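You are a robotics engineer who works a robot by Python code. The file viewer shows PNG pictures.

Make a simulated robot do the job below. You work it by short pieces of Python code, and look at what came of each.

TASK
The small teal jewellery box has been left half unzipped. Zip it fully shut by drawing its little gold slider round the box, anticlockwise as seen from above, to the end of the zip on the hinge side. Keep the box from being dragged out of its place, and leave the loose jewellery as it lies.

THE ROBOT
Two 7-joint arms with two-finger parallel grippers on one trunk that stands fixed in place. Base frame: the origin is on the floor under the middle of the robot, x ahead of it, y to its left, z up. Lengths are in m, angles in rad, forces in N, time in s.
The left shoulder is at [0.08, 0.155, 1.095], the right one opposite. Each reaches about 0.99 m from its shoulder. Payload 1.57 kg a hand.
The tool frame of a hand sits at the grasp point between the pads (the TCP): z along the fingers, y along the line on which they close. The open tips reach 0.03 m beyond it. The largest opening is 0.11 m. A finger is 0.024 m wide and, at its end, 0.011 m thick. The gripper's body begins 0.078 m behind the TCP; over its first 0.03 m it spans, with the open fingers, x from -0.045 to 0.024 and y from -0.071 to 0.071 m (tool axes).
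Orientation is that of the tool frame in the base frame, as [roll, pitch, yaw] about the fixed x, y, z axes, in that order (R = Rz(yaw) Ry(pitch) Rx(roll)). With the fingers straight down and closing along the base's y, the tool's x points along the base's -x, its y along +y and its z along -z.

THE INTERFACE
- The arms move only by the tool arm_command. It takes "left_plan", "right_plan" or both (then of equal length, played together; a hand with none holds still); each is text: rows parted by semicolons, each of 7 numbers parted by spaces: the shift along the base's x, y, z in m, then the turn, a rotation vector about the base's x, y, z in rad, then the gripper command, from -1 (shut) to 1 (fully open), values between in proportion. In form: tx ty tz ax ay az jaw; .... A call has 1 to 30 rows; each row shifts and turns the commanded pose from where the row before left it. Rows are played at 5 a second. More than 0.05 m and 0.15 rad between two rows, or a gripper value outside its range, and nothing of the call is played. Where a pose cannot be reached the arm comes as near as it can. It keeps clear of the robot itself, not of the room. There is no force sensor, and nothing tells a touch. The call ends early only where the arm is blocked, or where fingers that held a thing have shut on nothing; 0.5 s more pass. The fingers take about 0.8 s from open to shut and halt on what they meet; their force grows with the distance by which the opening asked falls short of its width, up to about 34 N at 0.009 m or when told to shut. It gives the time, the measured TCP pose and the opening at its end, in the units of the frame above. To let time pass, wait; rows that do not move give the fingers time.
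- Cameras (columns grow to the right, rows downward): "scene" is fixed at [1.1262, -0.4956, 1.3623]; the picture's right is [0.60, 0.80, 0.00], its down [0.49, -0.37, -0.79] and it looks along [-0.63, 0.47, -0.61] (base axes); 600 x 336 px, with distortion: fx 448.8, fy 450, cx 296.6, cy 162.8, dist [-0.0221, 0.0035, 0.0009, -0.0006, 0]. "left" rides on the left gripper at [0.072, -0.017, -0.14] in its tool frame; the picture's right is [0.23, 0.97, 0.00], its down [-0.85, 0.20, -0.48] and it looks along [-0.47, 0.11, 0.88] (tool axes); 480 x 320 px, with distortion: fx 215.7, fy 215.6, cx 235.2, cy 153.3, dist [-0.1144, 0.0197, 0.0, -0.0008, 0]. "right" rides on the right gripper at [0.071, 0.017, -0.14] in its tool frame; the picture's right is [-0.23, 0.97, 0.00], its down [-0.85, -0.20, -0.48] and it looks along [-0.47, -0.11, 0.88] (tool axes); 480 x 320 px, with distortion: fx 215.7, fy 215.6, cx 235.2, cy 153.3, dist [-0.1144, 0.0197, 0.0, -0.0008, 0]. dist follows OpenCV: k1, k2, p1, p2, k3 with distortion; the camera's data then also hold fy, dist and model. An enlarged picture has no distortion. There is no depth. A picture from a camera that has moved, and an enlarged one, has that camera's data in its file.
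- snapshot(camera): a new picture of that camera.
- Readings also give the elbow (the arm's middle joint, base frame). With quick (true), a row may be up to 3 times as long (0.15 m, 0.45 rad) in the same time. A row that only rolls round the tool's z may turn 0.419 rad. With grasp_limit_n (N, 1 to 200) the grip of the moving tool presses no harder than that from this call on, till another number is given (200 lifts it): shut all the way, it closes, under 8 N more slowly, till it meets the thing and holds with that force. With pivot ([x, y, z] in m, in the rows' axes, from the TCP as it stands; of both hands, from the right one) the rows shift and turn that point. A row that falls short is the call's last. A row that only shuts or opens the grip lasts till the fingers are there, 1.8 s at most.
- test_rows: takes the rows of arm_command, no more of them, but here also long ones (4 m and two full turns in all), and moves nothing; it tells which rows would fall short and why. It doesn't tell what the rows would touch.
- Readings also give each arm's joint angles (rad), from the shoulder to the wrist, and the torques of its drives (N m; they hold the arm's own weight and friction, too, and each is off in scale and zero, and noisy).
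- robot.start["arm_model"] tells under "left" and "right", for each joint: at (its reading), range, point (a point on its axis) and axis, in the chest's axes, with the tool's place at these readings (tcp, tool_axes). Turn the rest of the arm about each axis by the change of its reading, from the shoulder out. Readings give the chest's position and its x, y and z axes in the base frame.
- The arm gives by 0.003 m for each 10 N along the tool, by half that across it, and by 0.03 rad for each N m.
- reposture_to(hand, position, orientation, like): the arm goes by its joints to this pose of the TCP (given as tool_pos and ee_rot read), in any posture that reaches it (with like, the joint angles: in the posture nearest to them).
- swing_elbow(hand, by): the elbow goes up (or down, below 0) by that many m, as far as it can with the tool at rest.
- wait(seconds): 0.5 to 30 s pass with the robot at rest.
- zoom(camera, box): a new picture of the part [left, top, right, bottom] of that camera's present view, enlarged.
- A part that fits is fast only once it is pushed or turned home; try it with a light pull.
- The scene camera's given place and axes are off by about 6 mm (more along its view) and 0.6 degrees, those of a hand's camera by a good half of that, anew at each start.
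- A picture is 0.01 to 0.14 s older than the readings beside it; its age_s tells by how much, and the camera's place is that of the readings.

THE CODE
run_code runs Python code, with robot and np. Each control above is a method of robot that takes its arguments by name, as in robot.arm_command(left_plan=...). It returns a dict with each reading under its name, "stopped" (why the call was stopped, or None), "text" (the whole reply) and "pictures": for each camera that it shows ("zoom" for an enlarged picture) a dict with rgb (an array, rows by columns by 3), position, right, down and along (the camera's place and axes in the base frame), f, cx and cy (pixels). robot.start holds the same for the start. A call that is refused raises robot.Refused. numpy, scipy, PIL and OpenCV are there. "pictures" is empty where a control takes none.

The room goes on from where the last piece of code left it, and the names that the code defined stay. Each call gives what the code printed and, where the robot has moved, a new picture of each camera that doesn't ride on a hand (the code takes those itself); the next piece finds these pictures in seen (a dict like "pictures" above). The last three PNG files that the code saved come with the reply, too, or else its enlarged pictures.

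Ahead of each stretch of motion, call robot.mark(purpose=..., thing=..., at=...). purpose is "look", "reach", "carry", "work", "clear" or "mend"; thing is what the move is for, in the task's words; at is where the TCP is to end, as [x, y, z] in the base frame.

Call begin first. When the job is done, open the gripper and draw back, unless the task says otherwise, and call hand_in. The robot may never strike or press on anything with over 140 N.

Request:
begin()

```text
The code runs in /workdir/runs/start0.
clock: 0.0
left_tool_pos: [0.6936, 0.1822, 0.9445]
left_ee_rot: [-3.141, -0.001, -3.141]
left_gripper_width: 0.11
left_joint angles: [-0.07, 0.766, -0.15, 1.389, -0.068, 0.983, -0.002]
left_joint torques: [-3.02, -25.21, 0.58, -7.78, -0.12, 0.04, 0.04]
left_elbow: [0.3777, 0.1808, 1.3492]
right_tool_pos: [0.5476, -0.3416, 0.995]
right_ee_rot: [3.141, -0.002, -3.141]
right_gripper_width: 0.1099
right_joint angles: [0.325, 0.396, -0.012, 1.808, -0.188, 0.89, -0.22]
right_joint torques: [-2.03, -18.0, 1.41, -7.67, -0.05, -0.21, -0.11]
right_elbow: [0.2571, -0.2689, 1.4291]
chest position: [0.0836, 0.0008, 1.0951]
chest axes: [[1.0, -0.0002, -0.0036], [0.0002, 1.0, 0.0004], [0.0036, -0.0004, 1.0]]
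at 0 s; pictures: scene
```

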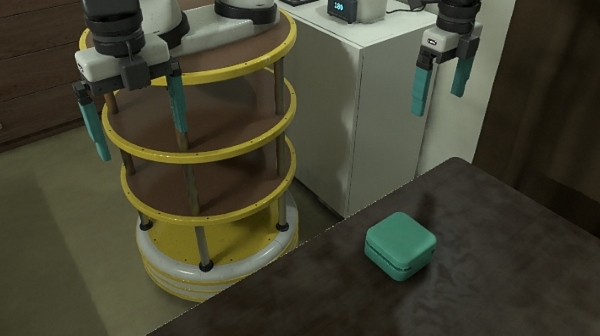

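```python
from PIL import Image
import json
print(robot.start.keys())
print(robot.start['text'])
print(robot.start['arm_model'])
p=robot.start['pictures']['scene']
print({k:v for k,v in p.items() if k!='rgb'})
z=robot.zoom(camera='scene',box=[345,195,455,295])
print(z['text'])
zp=z['pictures']['zoom']; print({k:v for k,v in zp.items() if k!='rgb'}, zp['rgb'].shape)
Image.fromarray(zp['rgb']).save('z0.png')
l=robot.snapshot(camera='left'); r=robot.snapshot(camera='right')
Image.fromarray(l['pictures']['left']['rgb']).resize((960,640)).save('l0.png')
Image.fromarray(r['pictures']['right']['rgb']).resize((960,640)).save('r0.png')
print({k:v for k,v in l['pictures']['left'].items() if k!='rgb'})
```

```text
dict_keys(['stopped', 'text', 'clock', 'left_tool_pos', 'left_ee_rot', 'left_gripper_width', 'left_joint angles', 'left_joint torques', 'left_elbow', 'right_tool_pos', 'right_ee_rot', 'right_gripper_width', 'right_joint angles', 'right_joint torques', 'right_elbow', 'chest position', 'chest axes', 'pictures', 'arm_model'])
clock: 0.0
left_tool_pos: [0.6936, 0.1822, 0.9445]
left_ee_rot: [-3.141, -0.001, -3.141]
left_gripper_width: 0.11
left_joint angles: [-0.07, 0.766, -0.15, 1.389, -0.068, 0.983, -0.002]
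left_joint torques: [-3.02, -25.21, 0.58, -7.78, -0.12, 0.04, 0.04]
left_elbow: [0.3777, 0.1808, 1.3492]
right_tool_pos: [0.5476, -0.3416, 0.995]
right_ee_rot: [3.141, -0.002, -3.141]
right_gripper_width: 0.1099
right_joint angles: [0.325, 0.396, -0.012, 1.808, -0.188, 0.89, -0.22]
right_joint torques: [-2.03, -18.0, 1.41, -7.67, -0.05, -0.21, -0.11]
right_elbow: [0.2571, -0.2689, 1.4291]
chest position: [0.0836, 0.0008, 1.0951]
chest axes: [[1.0, -0.0002, -0.0036], [0.0002, 1.0, 0.0004], [0.0036, -0.0004, 1.0]]
{'left': {'at': [-0.06981, 0.7669, -0.14975, 1.38928, -0.06737, 0.98332, -0.0014], 'range': [[-2.25147, 2.25147], [-1.46608, 2.05949], [-2.56563, 2.56563], [0.03491, 2.56563], [-2.86234, 2.86234], [-2.00713, 2.00713], [-3.00197, 3.00197]], 'point': [[-0.0034, 0.1315, -0.1477], [-0.004, 0.1555, 0.0003], [0.0772, 0.1634, 0.0852], [0.2944, 0.1814, 0.2565], [0.4085, 0.1841, 0.2275], [0.6062, 0.1842, 0.0977], [0.6066, 0.1842, 0.0277]], 'axis': [[-0.0036, 0.1597, 0.9871], [0.0703, 0.9848, -0.1591], [-0.6896, -0.0672, -0.721], [-0.038, 0.9977, -0.0566], [-0.8358, -0.0007, 0.549], [-0.0011, 1.0, -0.0004], [-0.0063, 0.0004, 1.0]], 'slides': [False, False, False, False, False, False, False], 'tcp': [0.6077, 0.1841, -0.1453], 'tool_axes': [[-1.0, 0.0003, -0.0063], [0.0003, 1.0, -0.0004], [0.0063, -0.0004, -1.0]]}, 'right': {'at': [0.32498, 0.39602, -0.01152, 1.80834, -0.18797, 0.89064, -0.22044], 'range': [[-2.25147, 2.25147], [-1.46608, 2.05949], [-2.56563, 2.56563], [0.03491, 2.56563], [-2.86234, 2.86234], [-2.00713, 2.00713], [-3.00197, 3.00197]], 'point': [[-0.0034, -0.1307, -0.1476], [-0.004, -0.1545, 0.0005], [0.0386, -0.1861, 0.1055], [0.1717, -0.269, 0.3342], [0.278, -0.3002, 0.2942], [0.4584, -0.3405, 0.1466], [0.4588, -0.3405, 0.0766]], 'axis': [[0.0036, 0.1589, -0.9873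], [0.3188, 0.9356, 0.1517], [0.3622, -0.2682, 0.8927], [0.3288, 0.9329, 0.1469], [0.7624, -0.1705, -0.6242], [0.2189, 0.9758, 0.0009], [0.0062, -0.0005, -1.0]], 'slides': [False, False, False, False, False, False, False], 'tcp': [0.4598, -0.3406, -0.0964], 'tool_axes': [[-1.0, 0.0002, -0.0062], [0.0002, 1.0, -0.0005], [0.0062, -0.0005, -1.0]]}}
{'position': array([ 1.1262, -0.4956,  1.3623]), 'right': array([0.6014, 0.799 , 0.    ]), 'down': array([ 0.4908, -0.3694, -0.7891]), 'along': array([-0.6305,  0.4745, -0.6143]), 'f': 448.8, 'cx': 296.6, 'cy': 162.8, 'fy': 450.0, 'dist': array([-0.0221,  0.0035,  0.0009, -0.0006,  0.    ]), 'model': 'radial', 'age_s': 0.082}
3.31 times; it has an f, cx and cy of its own
{'position': array([ 1.1262, -0.4956,  1.3623]), 'right': array([0.6014, 0.799 , 0.    ]), 'down': array([ 0.4908, -0.3694, -0.7891]), 'along': array([-0.6305,  0.4745, -0.6143]), 'f': 1487.2, 'cx': -44.0, 'cy': -106.6, 'age_s': 0.082} (332, 600, 3)
{'position': array([0.6226, 0.1675, 1.085 ]), 'right': array([-2.258e-01,  9.742e-01,  7.000e-04]), 'down': array([0.8566, 0.1981, 0.4764]), 'along': array([ 0.4639,  0.1082, -0.8793]), 'f': 215.7, 'cx': 235.2, 'cy': 153.3, 'fy': 215.6, 'dist': array([-0.1144,  0.0197,  0.    , -0.0008,  0.    ]), 'model': 'radial', 'age_s': 0.034}
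at 0 s; pictures: z0.png, l0.png, r0.png
```

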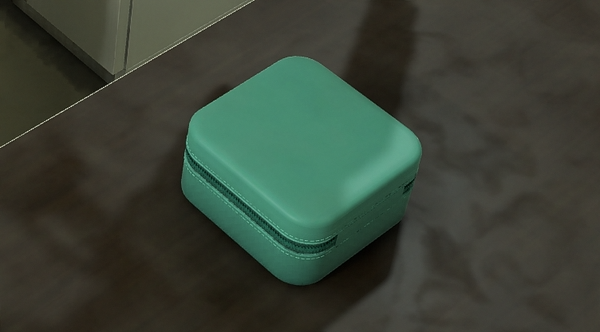

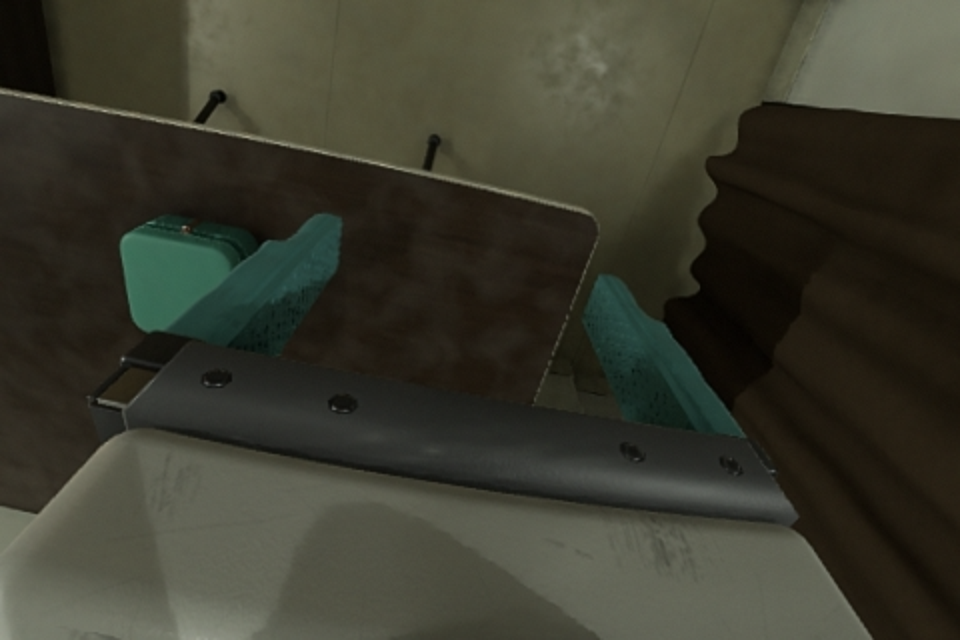

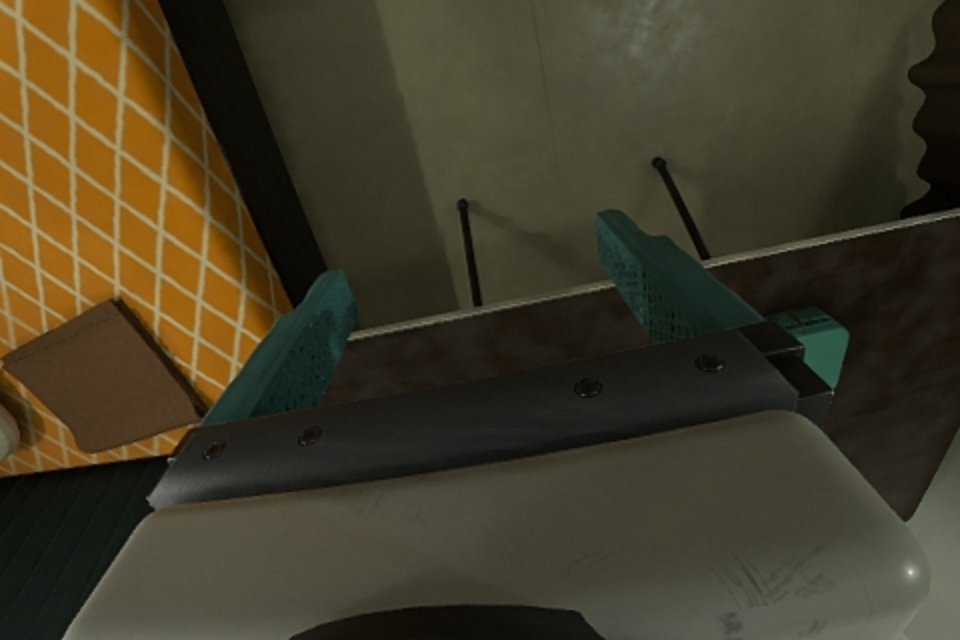

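```python
def Z(cam,box,name,scale=1):
    z=robot.zoom(camera=cam,box=box)
    zp=z['pictures']['zoom']
    im=Image.fromarray(zp['rgb'])
    if scale!=1: im=im.resize((int(im.width*scale),int(im.height*scale)),Image.LANCZOS)
    im.save(name)
    print(name,z['text'],zp['rgb'].shape,{k:v for k,v in zp.items() if k!='rgb'})
    return zp
zl=Z('left',[50,95,140,170],'zl.png',2)
zr=Z('right',[370,140,440,200],'zr.png',2)
zs=Z('scene',[355,205,445,285],'zs.png',2)
```

```text
zl.png 3.88 times; it has an f, cx and cy of its own (320, 480, 3) {'position': array([0.6226, 0.1675, 1.085 ]), 'right': array([-2.258e-01,  9.742e-01,  7.000e-04]), 'down': array([0.8566, 0.1981, 0.4764]), 'along': array([ 0.4639,  0.1082, -0.8793]), 'f': 837.5, 'cx': 824.4, 'cy': 249.1, 'age_s': 0.034}
zr.png 4.75 times; it has an f, cx and cy of its own (320, 480, 3) {'position': array([ 0.4763, -0.3266,  1.1337]), 'right': array([ 0.2275,  0.9738, -0.    ]), 'down': array([ 0.8557, -0.1999,  0.4773]), 'along': array([ 0.4648, -0.1086, -0.8787]), 'f': 1024.1, 'cx': -643.3, 'cy': 70.7, 'age_s': 0.026}
zs.png 4.14 times; it has an f, cx and cy of its own (332, 600, 3) {'position': array([ 1.1262, -0.4956,  1.3623]), 'right': array([0.6014, 0.799 , 0.    ]), 'down': array([ 0.4908, -0.3694, -0.7891]), 'along': array([-0.6305,  0.4745, -0.6143]), 'f': 1858.6, 'cx': -129.7, 'cy': -174.3, 'age_s': 0.082}
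at 0 s; pictures: zl.png, zr.png, zs.png
```

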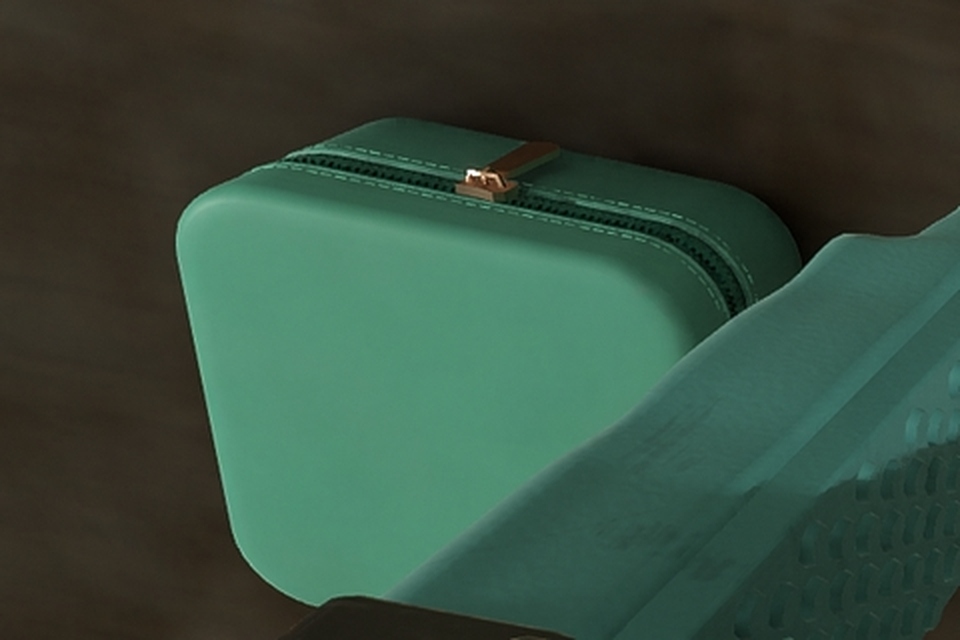

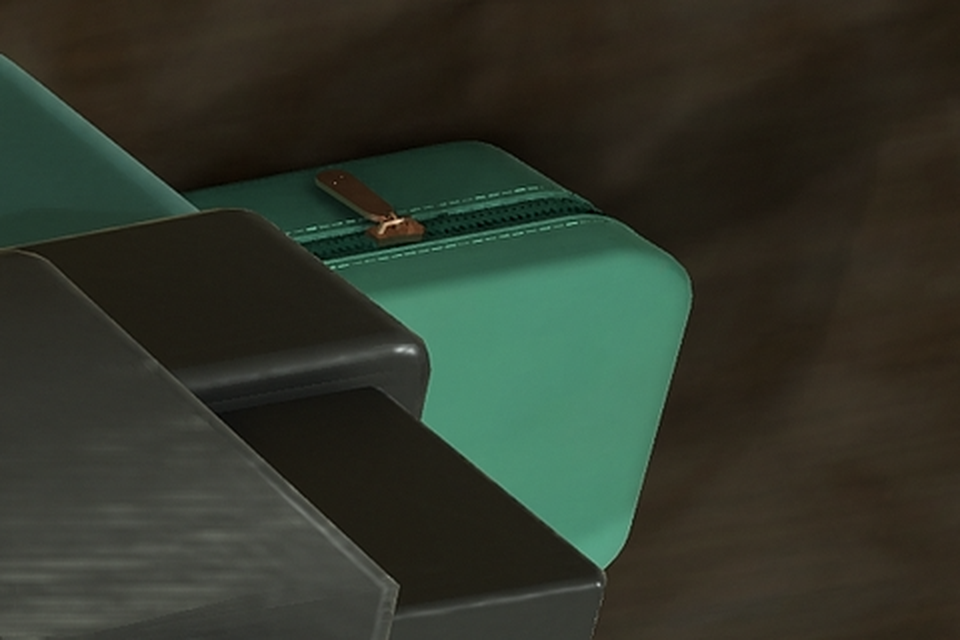

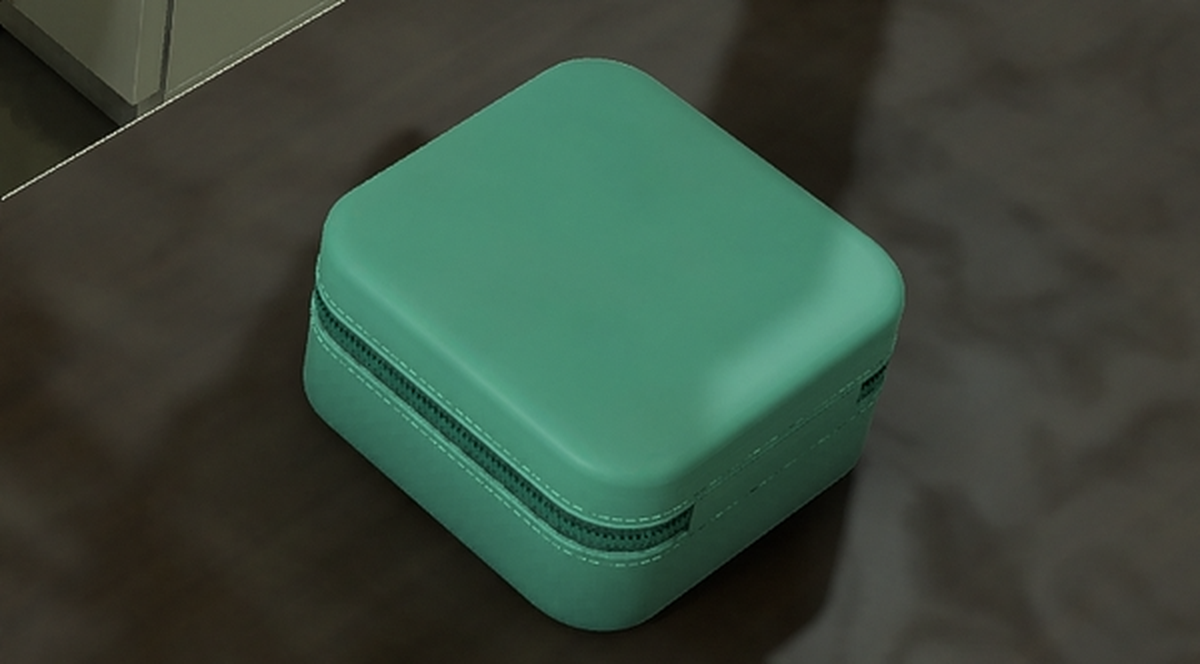

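```python
zl2=Z('left',[75,102,115,130],'zl2.png',2)
zr2=Z('right',[380,146,420,174],'zr2.png',2)
zs2=Z('scene',[200,130,600,336],'zs2.png',2)
```

```text
zl2.png 10.14 times; it has an f, cx and cy of its own (320, 480, 3) {'position': array([0.6226, 0.1675, 1.085 ]), 'right': array([-2.258e-01,  9.742e-01,  7.000e-04]), 'down': array([0.8566, 0.1981, 0.4764]), 'along': array([ 0.4639,  0.1082, -0.8793]), 'f': 2186.5, 'cx': 1743.2, 'cy': 561.7, 'age_s': 0.034}
zr2.png 9.66 times; it has an f, cx and cy of its own (320, 480, 3) {'position': array([ 0.4763, -0.3266,  1.1337]), 'right': array([ 0.2275,  0.9738, -0.    ]), 'down': array([ 0.8557, -0.1999,  0.4773]), 'along': array([ 0.4648, -0.1086, -0.8787]), 'f': 2084.4, 'cx': -1480.0, 'cy': 88.9, 'age_s': 0.026}
zs2.png 1.48 times; it has an f, cx and cy of its own (332, 600, 3) {'position': array([ 1.1262, -0.4956,  1.3623]), 'right': array([0.6014, 0.799 , 0.    ]), 'down': array([ 0.4908, -0.3694, -0.7891]), 'along': array([-0.6305,  0.4745, -0.6143]), 'f': 666.1, 'cx': 143.7, 'cy': 70.0, 'age_s': 0.082}
at 0 s; pictures: zl2.png, zr2.png, zs2.png
```

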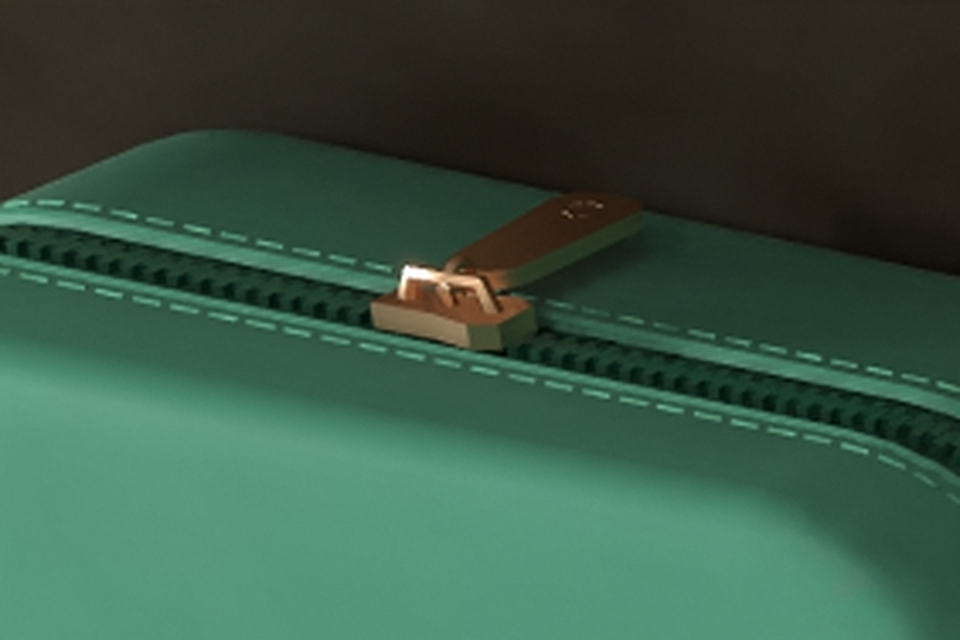

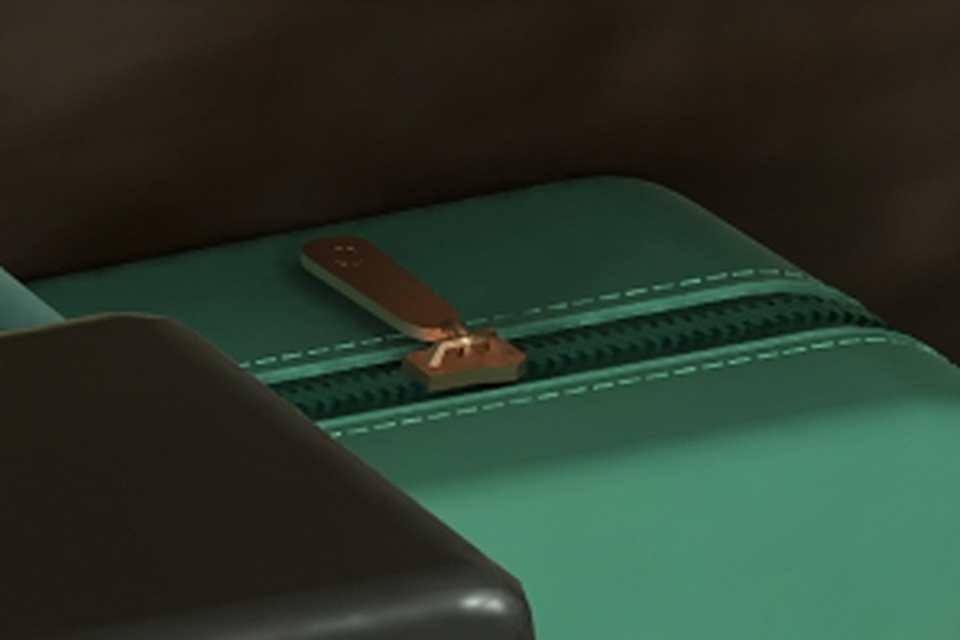

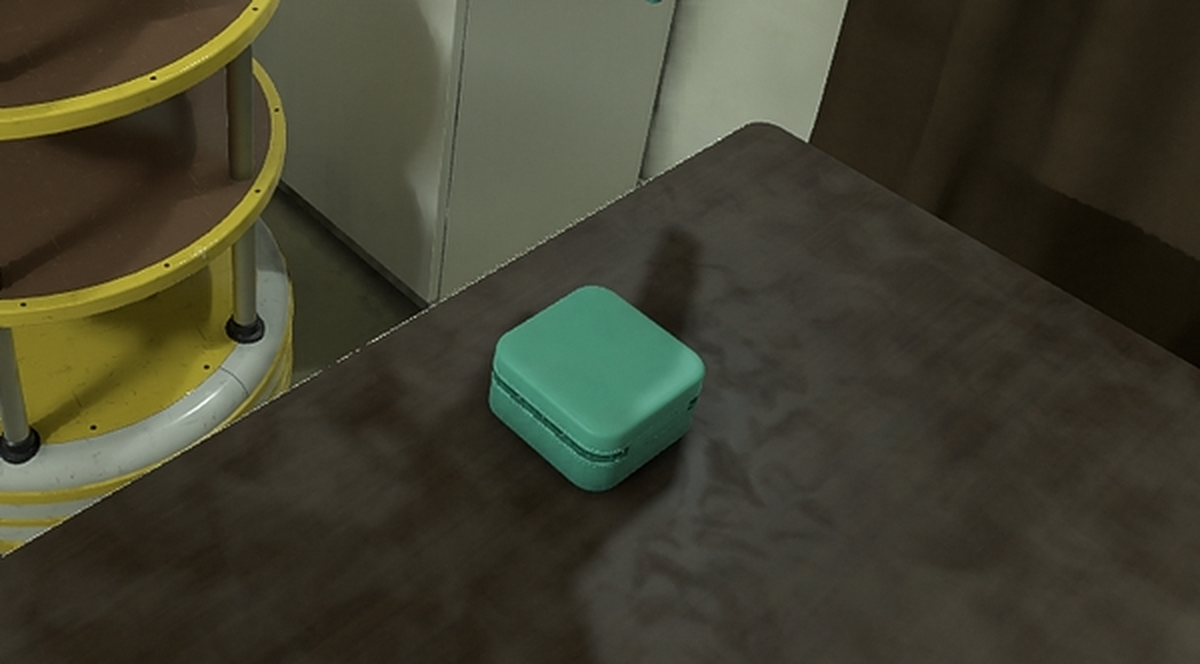

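```python
import cv2
from scipy.optimize import least_squares
from scipy.spatial.transform import Rotation as Rot
np.set_printoptions(precision=4,suppress=True,linewidth=150)
def ray(p,u,v,s=1):
    # u,v in picture scaled by s
    u=(u+0.5)/s-0.5; v=(v+0.5)/s-0.5
    if 'dist' in p:
        K=np.array([[p['f'],0,p['cx']],[0,p['fy'],p['cy']],[0,0,1]])
        x,y=cv2.undistortPoints(np.array([[[u,v]]],float),K,np.array(p['dist']))[0,0]
    else:
        x=(u-p['cx'])/p['f']; y=(v-p['cy'])/p['f']
    d=p['along']+x*p['right']+y*p['down']
    return np.array(p['position']),d/np.linalg.norm(d)
def proj(p,X,s=1):
    X=np.atleast_2d(X)-p['position']
    c=np.stack([X@p['right'],X@p['down'],X@p['along']],1)
    if 'dist' in p:
        K=np.array([[p['f'],0,p['cx']],[0,p['fy'],p['cy']],[0,0,1]])
        uv=cv2.projectPoints(c,np.zeros(3),np.zeros(3),K,np.array(p['dist']))[0][:,0]
    else:
        uv=c[:,:2]/c[:,2:]*p['f']+[p['cx'],p['cy']]
    return (uv+0.5)*s-0.5
def tri(rays):
    A=np.zeros((3,3));b=np.zeros(3)
    for o,d in rays:
        M=np.eye(3)-np.outer(d,d);A+=M;b+=M@o
    X=np.linalg.solve(A,b)
    return X,[np.linalg.norm(np.cross(X-o,d)) for o,d in rays]
def atz(r,z):
    o,d=r; return o+d*(z-o[2])/d[2]
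print('logo',tri([ray(zl2,582,209,2),ray(zr2,346,256,2)]))
print('bridge',tri([ray(zl2,445,275,2),ray(zr2,463,339,2)]))
print('tab end',tri([ray(zl2,612,196,2),ray(zr2,328,238,2)]))
print('tab top',tri([ray(zl2,470,268,2),ray(zr2,440,326,2)]))
print('body top -y outer corner',tri([ray(zl2,372,302,2),ray(zr2,428,378,2)]))
print('body top +y outer corner',tri([ray(zl2,500,325,2),ray(zr2,520,363,2)]))
```

```text
logo (array([ 0.7718, -0.0327,  0.7464]), [np.float64(0.000960039292495959), np.float64(0.0009600392924959485)])
bridge (array([ 0.7717, -0.0328,  0.7639]), [np.float64(0.0009546632617355978), np.float64(0.0009546632617357428)])
tab end (array([ 0.7717, -0.0323,  0.743 ]), [np.float64(0.0009927225748144867), np.float64(0.0009927225748144427)])
tab top (array([ 0.7721, -0.0328,  0.7608]), [np.float64(0.001028069053013364), np.float64(0.0010280690530131086)])
body top -y outer corner (array([ 0.7743, -0.0371,  0.7659]), [np.float64(0.0009176151897051995), np.float64(0.00091761518970527)])
body top +y outer corner (array([ 0.7743, -0.0281,  0.7657]), [np.float64(0.0006710475752885162), np.float64(0.0006710475752886685)])
at 0 s; pictures: none, as the robot has not moved
```

```python
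def mask(p):
    a=p['rgb'].astype(float)
    return ((a[...,1]-a[...,0])/(a[...,1]+a[...,0]+5)>0.13)
def contour(p):
    m=mask(p).astype(np.uint8)
    m=cv2.morphologyEx(m,cv2.MORPH_CLOSE,np.ones((3,3)))
    cs,_=cv2.findContours(m,cv2.RETR_EXTERNAL,cv2.CHAIN_APPROX_NONE)
    return max(cs,key=cv2.contourArea)[:,0].astype(float)
cs_=contour(zs); cl_=contour(zl); cr_=contour(zr)
cl_=cl_[((cl_[:,0]<140)&(cl_[:,1]<295))|((cl_[:,1]<112)&(cl_[:,0]<395)&~((cl_[:,0]>225)&(cl_[:,0]<290)))]
cr_=cr_[((cr_[:,0]>310)&(cr_[:,1]<275))|((cr_[:,0]>185)&(cr_[:,1]<80))|((cr_[:,0]>240)&(cr_[:,1]<140))]
def ring(a,b,r,n=12):
    P=[]
    for k,(sx,sy) in enumerate([(1,1),(-1,1),(-1,-1),(1,-1)]):
        t=np.linspace(0,np.pi/2,n)+k*np.pi/2
        P.append(np.stack([sx*(a-r)+r*np.cos(t),sy*(b-r)+r*np.sin(t)],1))
    return np.concatenate(P)
def boxpts(q):
    cx,cy,yaw,a,b,r,z0,z1,rf,rb=q[:10]
    P=[]
    for t in np.linspace(0,np.pi/2,7):
        d=rf*(1-np.cos(t)); R=ring(a-d,b-d,r-d); P.append(np.c_[R,np.full(len(R),z1-rf+rf*np.sin(t))])
        d=rb*(1-np.cos(t)); R=ring(a-d,b-d,r-d); P.append(np.c_[R,np.full(len(R),z0+rb-rb*np.sin(t))])
    P=np.concatenate(P)
    return Rot.from_euler('z',yaw).apply(P)+[cx,cy,0]
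from scipy.spatial import ConvexHull
def sd(p,P,c):
    h=ConvexHull(proj(p,P)); return (c@h.equations[:,:2].T+h.equations[:,2]).max(1)+0.5
def res(q):
    P=boxpts(q)
    return np.r_[sd(zs,P+q[10:13],cs_[::3]),sd(zl,P+q[13:16],cl_[::3]),sd(zr,P+q[16:19],cr_[::3]),q[10:13]/0.008,q[13:16]/0.003,q[16:19]/0.003,(q[9]-0.004)/0.002,(q[3]-q[4])/0.002]
q0=np.r_[0.82,-0.04,-0.1,0.05,0.05,0.018,0.735,0.785,0.006,0.004,np.zeros(9)]
print(atz(ray(zs,615,260,2),0.782),atz(ray(zl,450,420,2),0.782))
s=least_squares(res,q0,x_scale=0.01,loss='soft_l1'); q=s.x
print(q, np.sqrt(np.mean(s.fun**2)))
ims=[]
for p,c,o in [(zs,cs_,q[10:13]),(zl,cl_,q[13:16]),(zr,cr_,q[16:19])]:
    im=cv2.resize(p['rgb'],None,fx=2,fy=2)
    for u in c: cv2.circle(im,tuple(int(x*2) for x in u),1,(255,0,0),-1)
    for u in proj(p,boxpts(q)+o,2): cv2.circle(im,tuple(int(x) for x in u),1,(255,255,0),-1)
    ims.append(im)
for i,im in enumerate(ims): Image.fromarray(im).save(f'f{i}.png')
```

```text
[ 0.8071 -0.0257  0.782 ] [ 0.8192 -0.0336  0.782 ]
[ 0.8209 -0.03    0.0037  0.047   0.0472  0.0174  0.7371  0.7883  0.0045  0.0039 -0.0082 -0.0055  0.0084 -0.0006  0.0009  0.0024  0.0015 -0.0003
 -0.006 ] 0.5985503335629924
at 0 s; pictures: f0.png, f1.png, f2.png
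```

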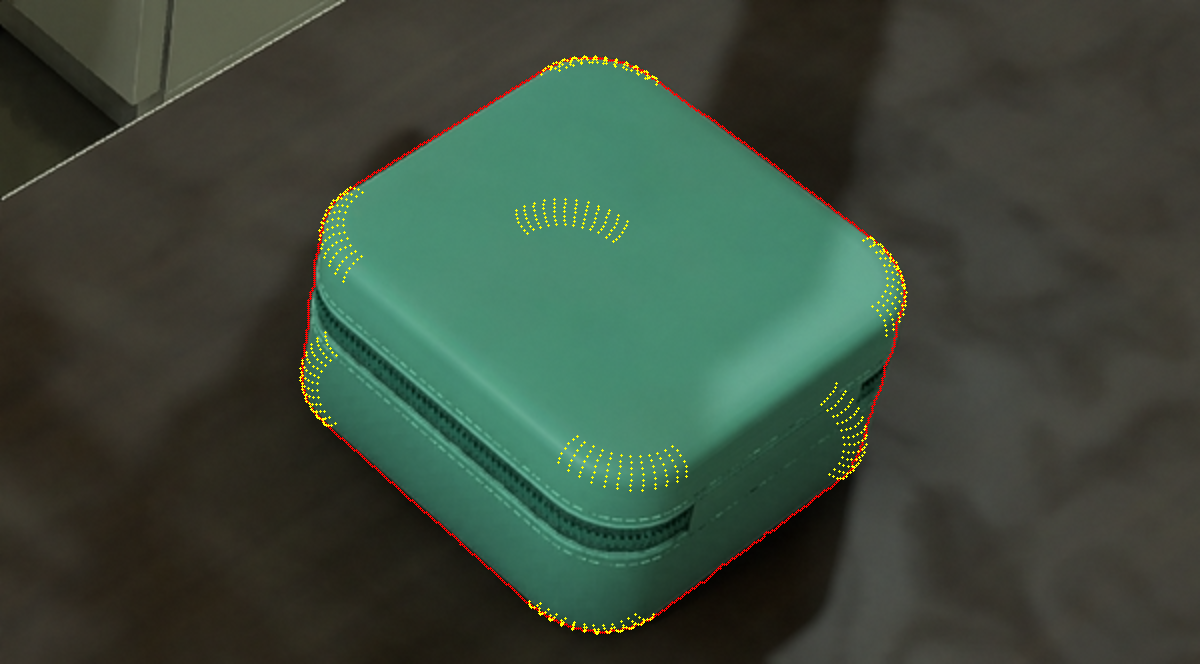

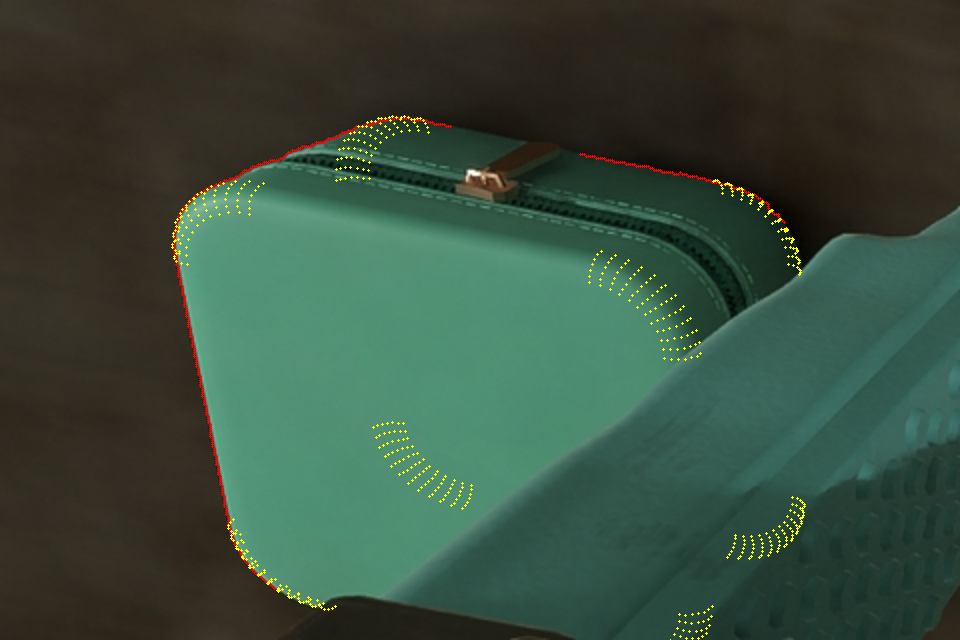

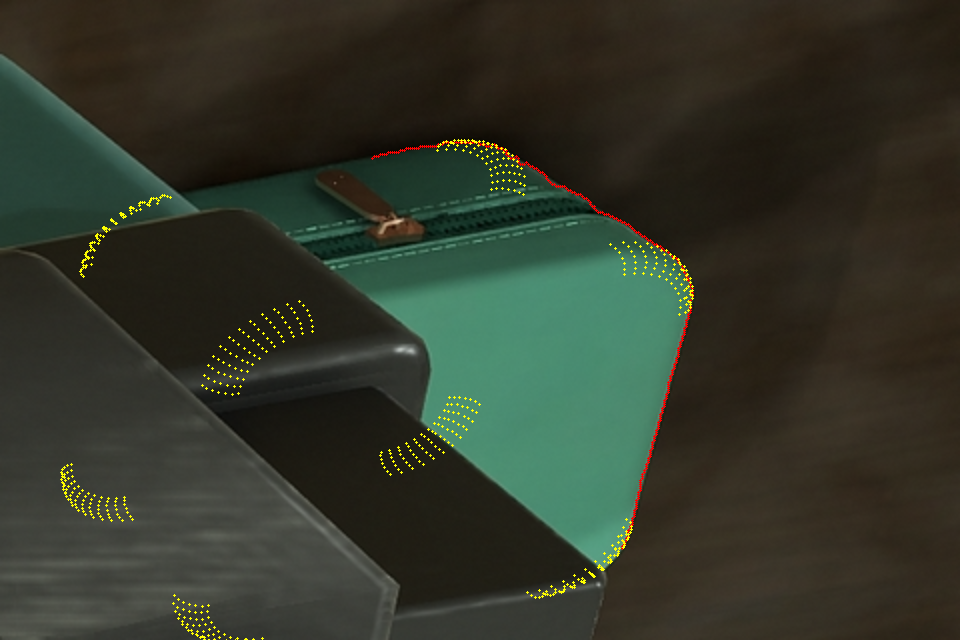

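```python
zf=Z('scene',[395,10,495,125],'zf.png',2)
zg=Z('scene',[60,30,210,170],'zg.png',2)
zh=Z('scene',[400,60,480,120],'zh.png',2)
for uv in [(0,555),(430,310),(745,125)]:
    print(atz(ray(zs2,*uv,2),0.7371+0.0084)-q[10:13])
```

```text
zf.png 2.86 times; it has an f, cx and cy of its own (332, 600, 3) {'position': array([ 1.1262, -0.4956,  1.3623]), 'right': array([0.6014, 0.799 , 0.    ]), 'down': array([ 0.4908, -0.3694, -0.7891]), 'along': array([-0.6305,  0.4745, -0.6143]), 'f': 1284.8, 'cx': -127.4, 'cy': 439.8, 'age_s': 0.082}
zg.png 2.36 times; it has an f, cx and cy of its own (332, 600, 3) {'position': array([ 1.1262, -0.4956,  1.3623]), 'right': array([0.6014, 0.799 , 0.    ]), 'down': array([ 0.4908, -0.3694, -0.7891]), 'along': array([-0.6305,  0.4745, -0.6143]), 'f': 1058.0, 'cx': 682.9, 'cy': 314.8, 'age_s': 0.082}
zh.png 5.49 times; it has an f, cx and cy of its own (332, 600, 3) {'position': array([ 1.1262, -0.4956,  1.3623]), 'right': array([0.6014, 0.799 , 0.    ]), 'down': array([ 0.4908, -0.3694, -0.7891]), 'along': array([-0.6305,  0.4745, -0.6143]), 'f': 2463.3, 'cx': -490.6, 'cy': 566.5, 'age_s': 0.082}
[ 0.6984 -0.356   0.7371]
[ 0.6995 -0.0476  0.7371]
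[0.6962 0.2774 0.7371]
at 0 s; pictures: zf.png, zg.png, zh.png
```

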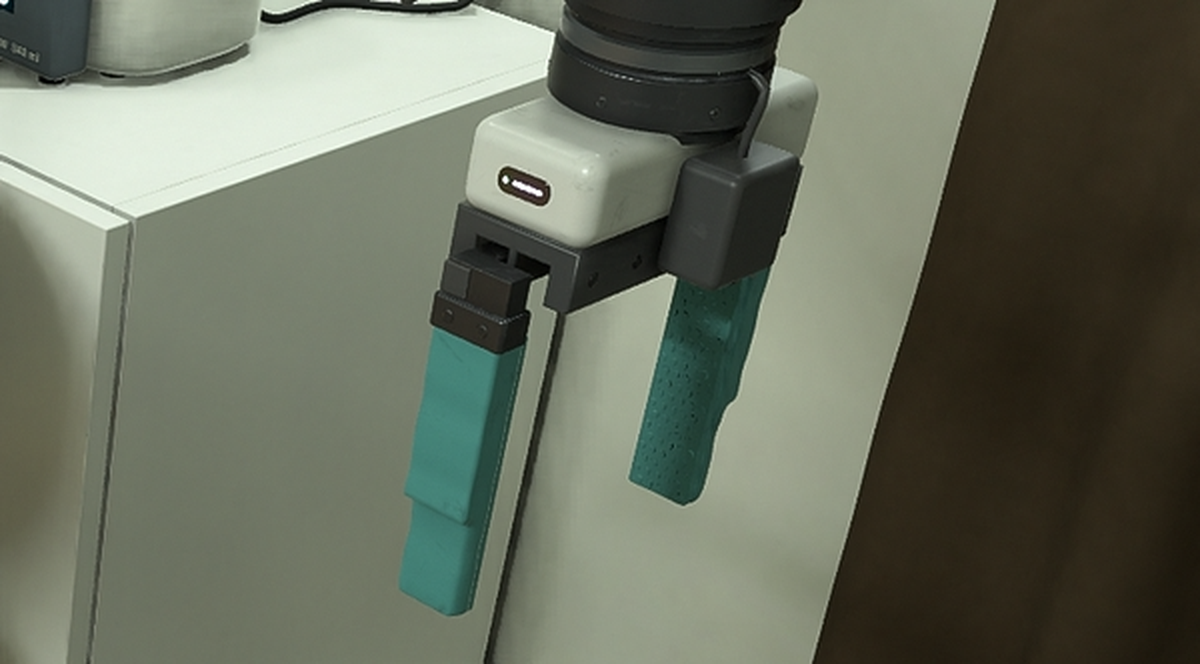

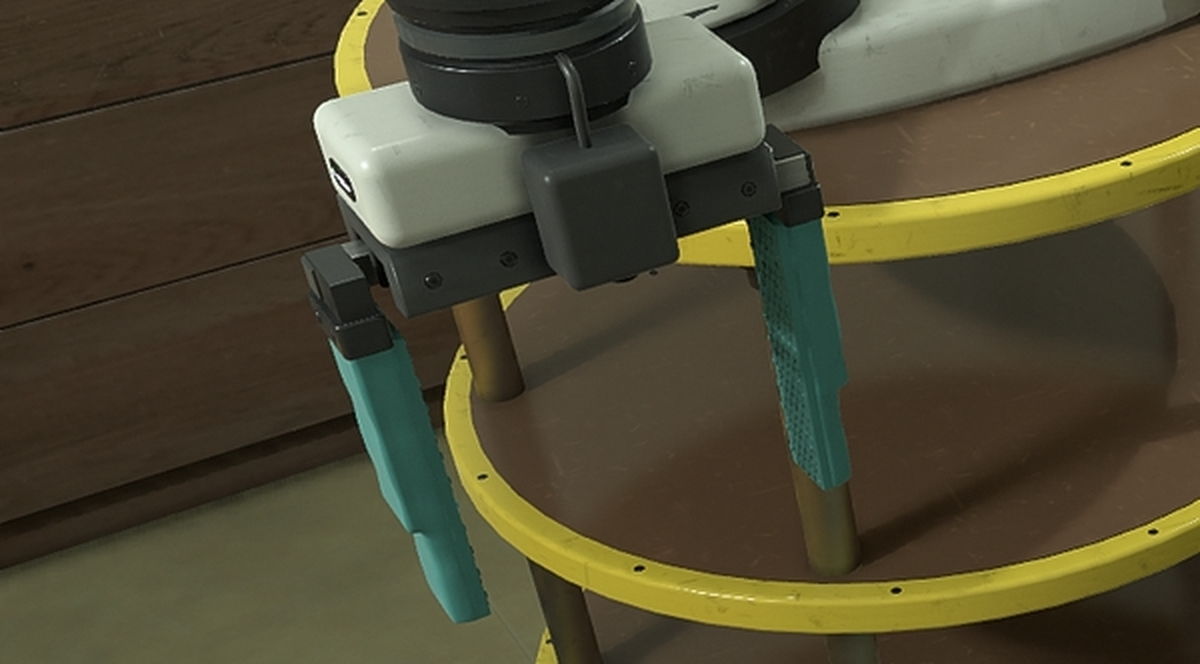

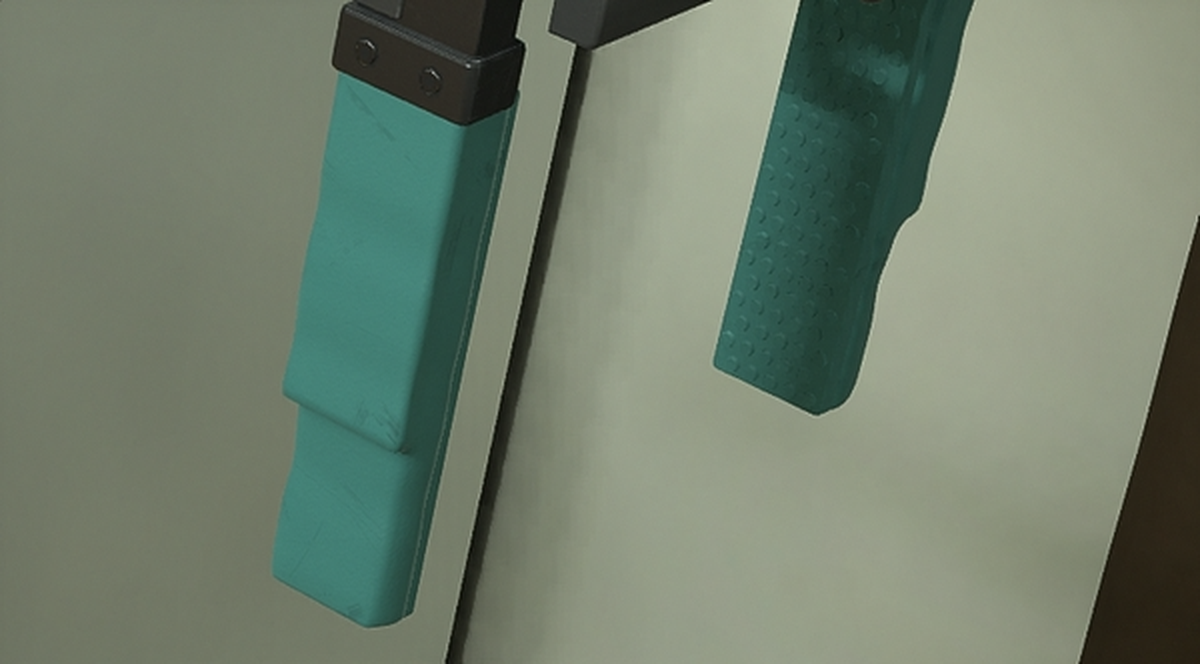

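```python
def shift(r,o): return (r[0]-o,r[1])
ol,orr,os_=q[13:16],q[16:19],q[10:13]
# zip height and end from the scene camera, against the fitted box
def atplane(r,ax,val):
    o,d=r; return o+d*(val-o[ax])/d[ax]
print('zip mid -y side',atplane(shift(ray(zs,450,428,2),os_),1,q[1]-q[4]+0.001))
print('stitch up/low',atplane(shift(ray(zs,450,409,2),os_),1,q[1]-q[4]),atplane(shift(ray(zs,450,457,2),os_),1,q[1]-q[4]))
print('zip end top',atplane(shift(ray(zs,693,504,2),os_),0,q[0]+q[3]),'bottom',atplane(shift(ray(zs,690,531,2),os_),0,q[0]+q[3]))
print('zip start top',atplane(shift(ray(zs,863,383,2),os_),0,q[0]+q[3]),'bottom',atplane(shift(ray(zs,859,406,2),os_),0,q[0]+q[3]))
ZH=np.array([0,0,1.])
def Rhand(az,phi):
    n=np.array([np.cos(az),np.sin(az),0]); t=np.cross(ZH,n)
    return np.stack([np.cos(phi)*n-np.sin(phi)*ZH,-t,-np.cos(phi)*ZH-np.sin(phi)*n],1)
def pose(st,h): return np.array(st[h+'_tool_pos']),Rot.from_euler('xyz',st[h+'_ee_rot']).as_matrix()
def rows(P0,poses,jaws):
    out=[];p,R=P0
    if np.isscalar(jaws): jaws=[jaws]*len(poses)
    for (p1,R1),j in zip(poses,jaws):
        out.append(' '.join('%.6f'%x for x in np.r_[p1-p,Rot.from_matrix(R1@R.T).as_rotvec(),j])); p,R=p1,R1
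    return '; '.join(out)
B=dict(c=np.array([0.8225,-0.031]),yaw=0.0,a=0.047,r=0.0174,z=0.764,off=0.0035)
def track(s,B):
    # s from the middle of the near side, anticlockwise, along the wall; gives wall point and azimuth of the normal
    a,r=B['a'],B['r'];f=a-r;arc=np.pi/2*r
    if s<f: c=np.array([-f,-s]);az=np.pi
    elif s<f+arc: c=np.array([-f,-f]);az=np.pi+(s-f)/r
    elif s<3*f+arc: c=np.array([-f+s-f-arc,-f]);az=1.5*np.pi
    elif s<3*f+2*arc: c=np.array([f,-f]);az=1.5*np.pi+(s-3*f-arc)/r
    else: c=np.array([f,-f+s-3*f-2*arc]);az=2*np.pi
    p=c+r*np.array([np.cos(az),np.sin(az)])
    p=Rot.from_euler('z',B['yaw']).apply(np.r_[p,0])+np.r_[B['c'],B['z']]
    return p,az+B['yaw']
def handpose(s,phi,piv_t,B):
    p,az=track(s,B); R=Rhand(az,phi)
    pv=p+B['off']*np.array([np.cos(az),np.sin(az),0])
    return pv-R@piv_t,R
d=np.radians
phi0=d(62)
R0=Rhand(np.pi,phi0)
corner_t=np.array([-0.012,0,0.03])
piv_t=corner_t+R0.T@np.array([-0.003,0,0.007])
print('piv_t',piv_t)
f=B['a']-B['r'];arc=np.pi/2*B['r'];Send=3*f+2*arc+0.002
st=robot.start
for phim,phie in [(5,-15),(0,-20),(-10,-20),(-5,-25)]:
    S=np.r_[0.002,f,np.linspace(f,f+arc,5)[1:],2*f+arc,np.linspace(3*f+arc,3*f+2*arc,9),Send]
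    ph=np.interp(S,[0,f+arc,3*f+arc,3*f+1.6*arc],[10,5,phim,phie])
    poses=[handpose(0.002,phi0,piv_t,B)]+[handpose(s,d(p),piv_t,B) for s,p in zip(S,ph)]
    print(phim,phie,[round(np.linalg.norm(p-0.243*R[:,2]-[0.08,-0.154,1.095]),3) for p,R in poses])
    print(robot.test_rows(right_plan=rows(pose(st,'right'),poses,0))['text'])
```

```text
zip mid -y side [ 0.8232 -0.0762  0.7675]
stitch up/low [ 0.8232 -0.0772  0.7739] [ 0.8252 -0.0772  0.7611]
zip end top [ 0.868  -0.055   0.7719] bottom [ 0.868  -0.0537  0.7627]
zip start top [ 0.868  -0.004   0.7723] bottom [ 0.868  -0.0031  0.7646]
piv_t [-0.0168 -0.      0.0241]
5 -15 [np.float64(0.514), np.float64(0.645), np.float64(0.651), np.float64(0.656), np.float64(0.671), np.float64(0.693), np.float64(0.717), np.float64(0.746), np.float64(0.776), np.float64(0.785), np.float64(0.787), np.float64(0.782), np.float64(0.77), np.float64(0.757), np.float64(0.753), np.float64(0.751), np.float64(0.749), np.float64(0.749)]
right hand would fall short: row 9, 10, 11, 12, 13, 14, 15, 16, 17, 18 (row 9: the arm is stretched; short by 0.031 m and 0.0 rad; no clear posture reaches the last pose from here; it does with the tool turned by [0.349, -0.367, 0.087] rad about the base axes)
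0 -20 [np.float64(0.514), np.float64(0.645), np.float64(0.651), np.float64(0.656), np.float64(0.671), np.float64(0.693), np.float64(0.717), np.float64(0.747), np.float64(0.777), np.float64(0.782), np.float64(0.78), np.float64(0.772), np.float64(0.757), np.float64(0.741), np.float64(0.734), np.float64(0.73), np.float64(0.727), np.float64(0.728)]
right hand would fall short: row 9, 10, 11, 12, 13, 14 (row 9: the arm is stretched; short by 0.031 m and 0.052 rad; another posture of the arm reaches the last pose)
-10 -20 [np.float64(0.514), np.float64(0.645), np.float64(0.651), np.float64(0.656), np.float64(0.671), np.float64(0.693), np.float64(0.717), np.float64(0.748), np.float64(0.782), np.float64(0.779), np.float64(0.774), np.float64(0.765), np.float64(0.753), np.float64(0.741), np.float64(0.734), np.float64(0.73), np.float64(0.727), np.float64(0.728)]
right hand would fall short: row 9, 10, 11, 12, 13, 14 (row 9: the arm is stretched; short by 0.033 m and 0.14 rad; another posture of the arm reaches the last pose)
-5 -25 [np.float64(0.514), np.float64(0.645), np.float64(0.651), np.float64(0.656), np.float64(0.671), np.float64(0.693), np.float64(0.717), np.float64(0.747), np.float64(0.779), np.float64(0.78), np.float64(0.774), np.float64(0.762), np.float64(0.745), np.float64(0.726), np.float64(0.717), np.float64(0.71), np.float64(0.706), np.float64(0.707)]
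right hand would fall short: row 9, 10, 11, 12, 13 (row 9: the arm is stretched; short by 0.032 m and 0.087 rad; another posture of the arm reaches the last pose)
at 0 s; pictures: scene
```

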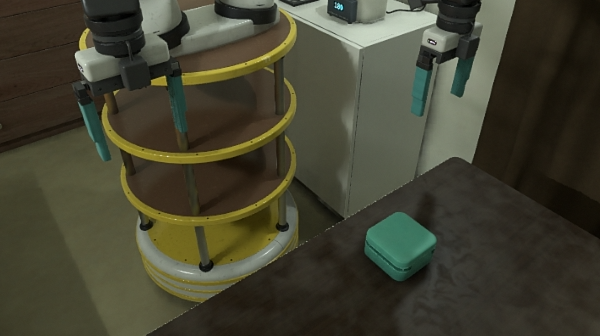

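```python
rf1=Z('right',[135,120,195,160],'rf1.png',2)
rf2=Z('right',[280,92,340,132],'rf2.png',2)
lf1=Z('left',[130,92,190,132],'lf1_.jpg',2)
lf2=Z('left',[275,125,335,165],'lf2_.jpg',2)
def overlay(p,pts,name,s=2,col=(255,0,0),gain=1.0):
    im=cv2.resize(np.clip(p['rgb']*gain,0,255).astype(np.uint8),None,fx=s,fy=s,interpolation=cv2.INTER_CUBIC)
    for u in proj(p,pts,s):
        if np.all(np.abs(u)<1e4): cv2.circle(im,tuple(int(round(x)) for x in u),2,col,-1)
    if name: Image.fromarray(im).save(name)
    return im
def fingerpts(P,w):
    p,R=P
    L=[[x,sy*(w/2+t),z] for x in(-.012,.012) for sy in(-1,1) for t in(0,.011) for z in (0.03,0.02,0.01)]
    return np.array(L)@R.T+p
overlay(rf1,fingerpts(pose(st,'right'),0.11),'rf1.png',gain=2)
overlay(rf2,fingerpts(pose(st,'right'),0.11),'rf2.png',gain=2)
Image.fromarray(np.hstack([overlay(lf1,fingerpts(pose(st,'left'),0.11),None,gain=2),overlay(lf2,fingerpts(pose(st,'left'),0.11),None,gain=2)])).save('lf.png')
```

```text
rf1.png 7.66 times; it has an f, cx and cy of its own (320, 480, 3) {'position': array([ 0.4763, -0.3266,  1.1337]), 'right': array([ 0.2275,  0.9738, -0.    ]), 'down': array([ 0.8557, -0.1999,  0.4773]), 'along': array([ 0.4648, -0.1086, -0.8787]), 'f': 1652.2, 'cx': 788.6, 'cy': 264.9, 'age_s': 0.026}
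rf2.png 7.51 times; it has an f, cx and cy of its own (320, 480, 3) {'position': array([ 0.4763, -0.3266,  1.1337]), 'right': array([ 0.2275,  0.9738, -0.    ]), 'down': array([ 0.8557, -0.1999,  0.4773]), 'along': array([ 0.4648, -0.1086, -0.8787]), 'f': 1620.9, 'cx': -339.3, 'cy': 480.1, 'age_s': 0.026}
lf1_.jpg 7.54 times; it has an f, cx and cy of its own (320, 480, 3) {'position': array([0.6226, 0.1675, 1.085 ]), 'right': array([-0.2258,  0.9742,  0.0007]), 'down': array([0.8566, 0.1981, 0.4764]), 'along': array([ 0.4639,  0.1082, -0.8793]), 'f': 1626.0, 'cx': 822.5, 'cy': 480.8, 'age_s': 0.034}
lf2_.jpg 7.66 times; it has an f, cx and cy of its own (320, 480, 3) {'position': array([0.6226, 0.1675, 1.085 ]), 'right': array([-0.2258,  0.9742,  0.0007]), 'down': array([0.8566, 0.1981, 0.4764]), 'along': array([ 0.4639,  0.1082, -0.8793]), 'f': 1652.2, 'cx': -306.5, 'cy': 225.5, 'age_s': 0.034}
at 0 s; pictures: rf1.png, rf2.png, lf.png
```

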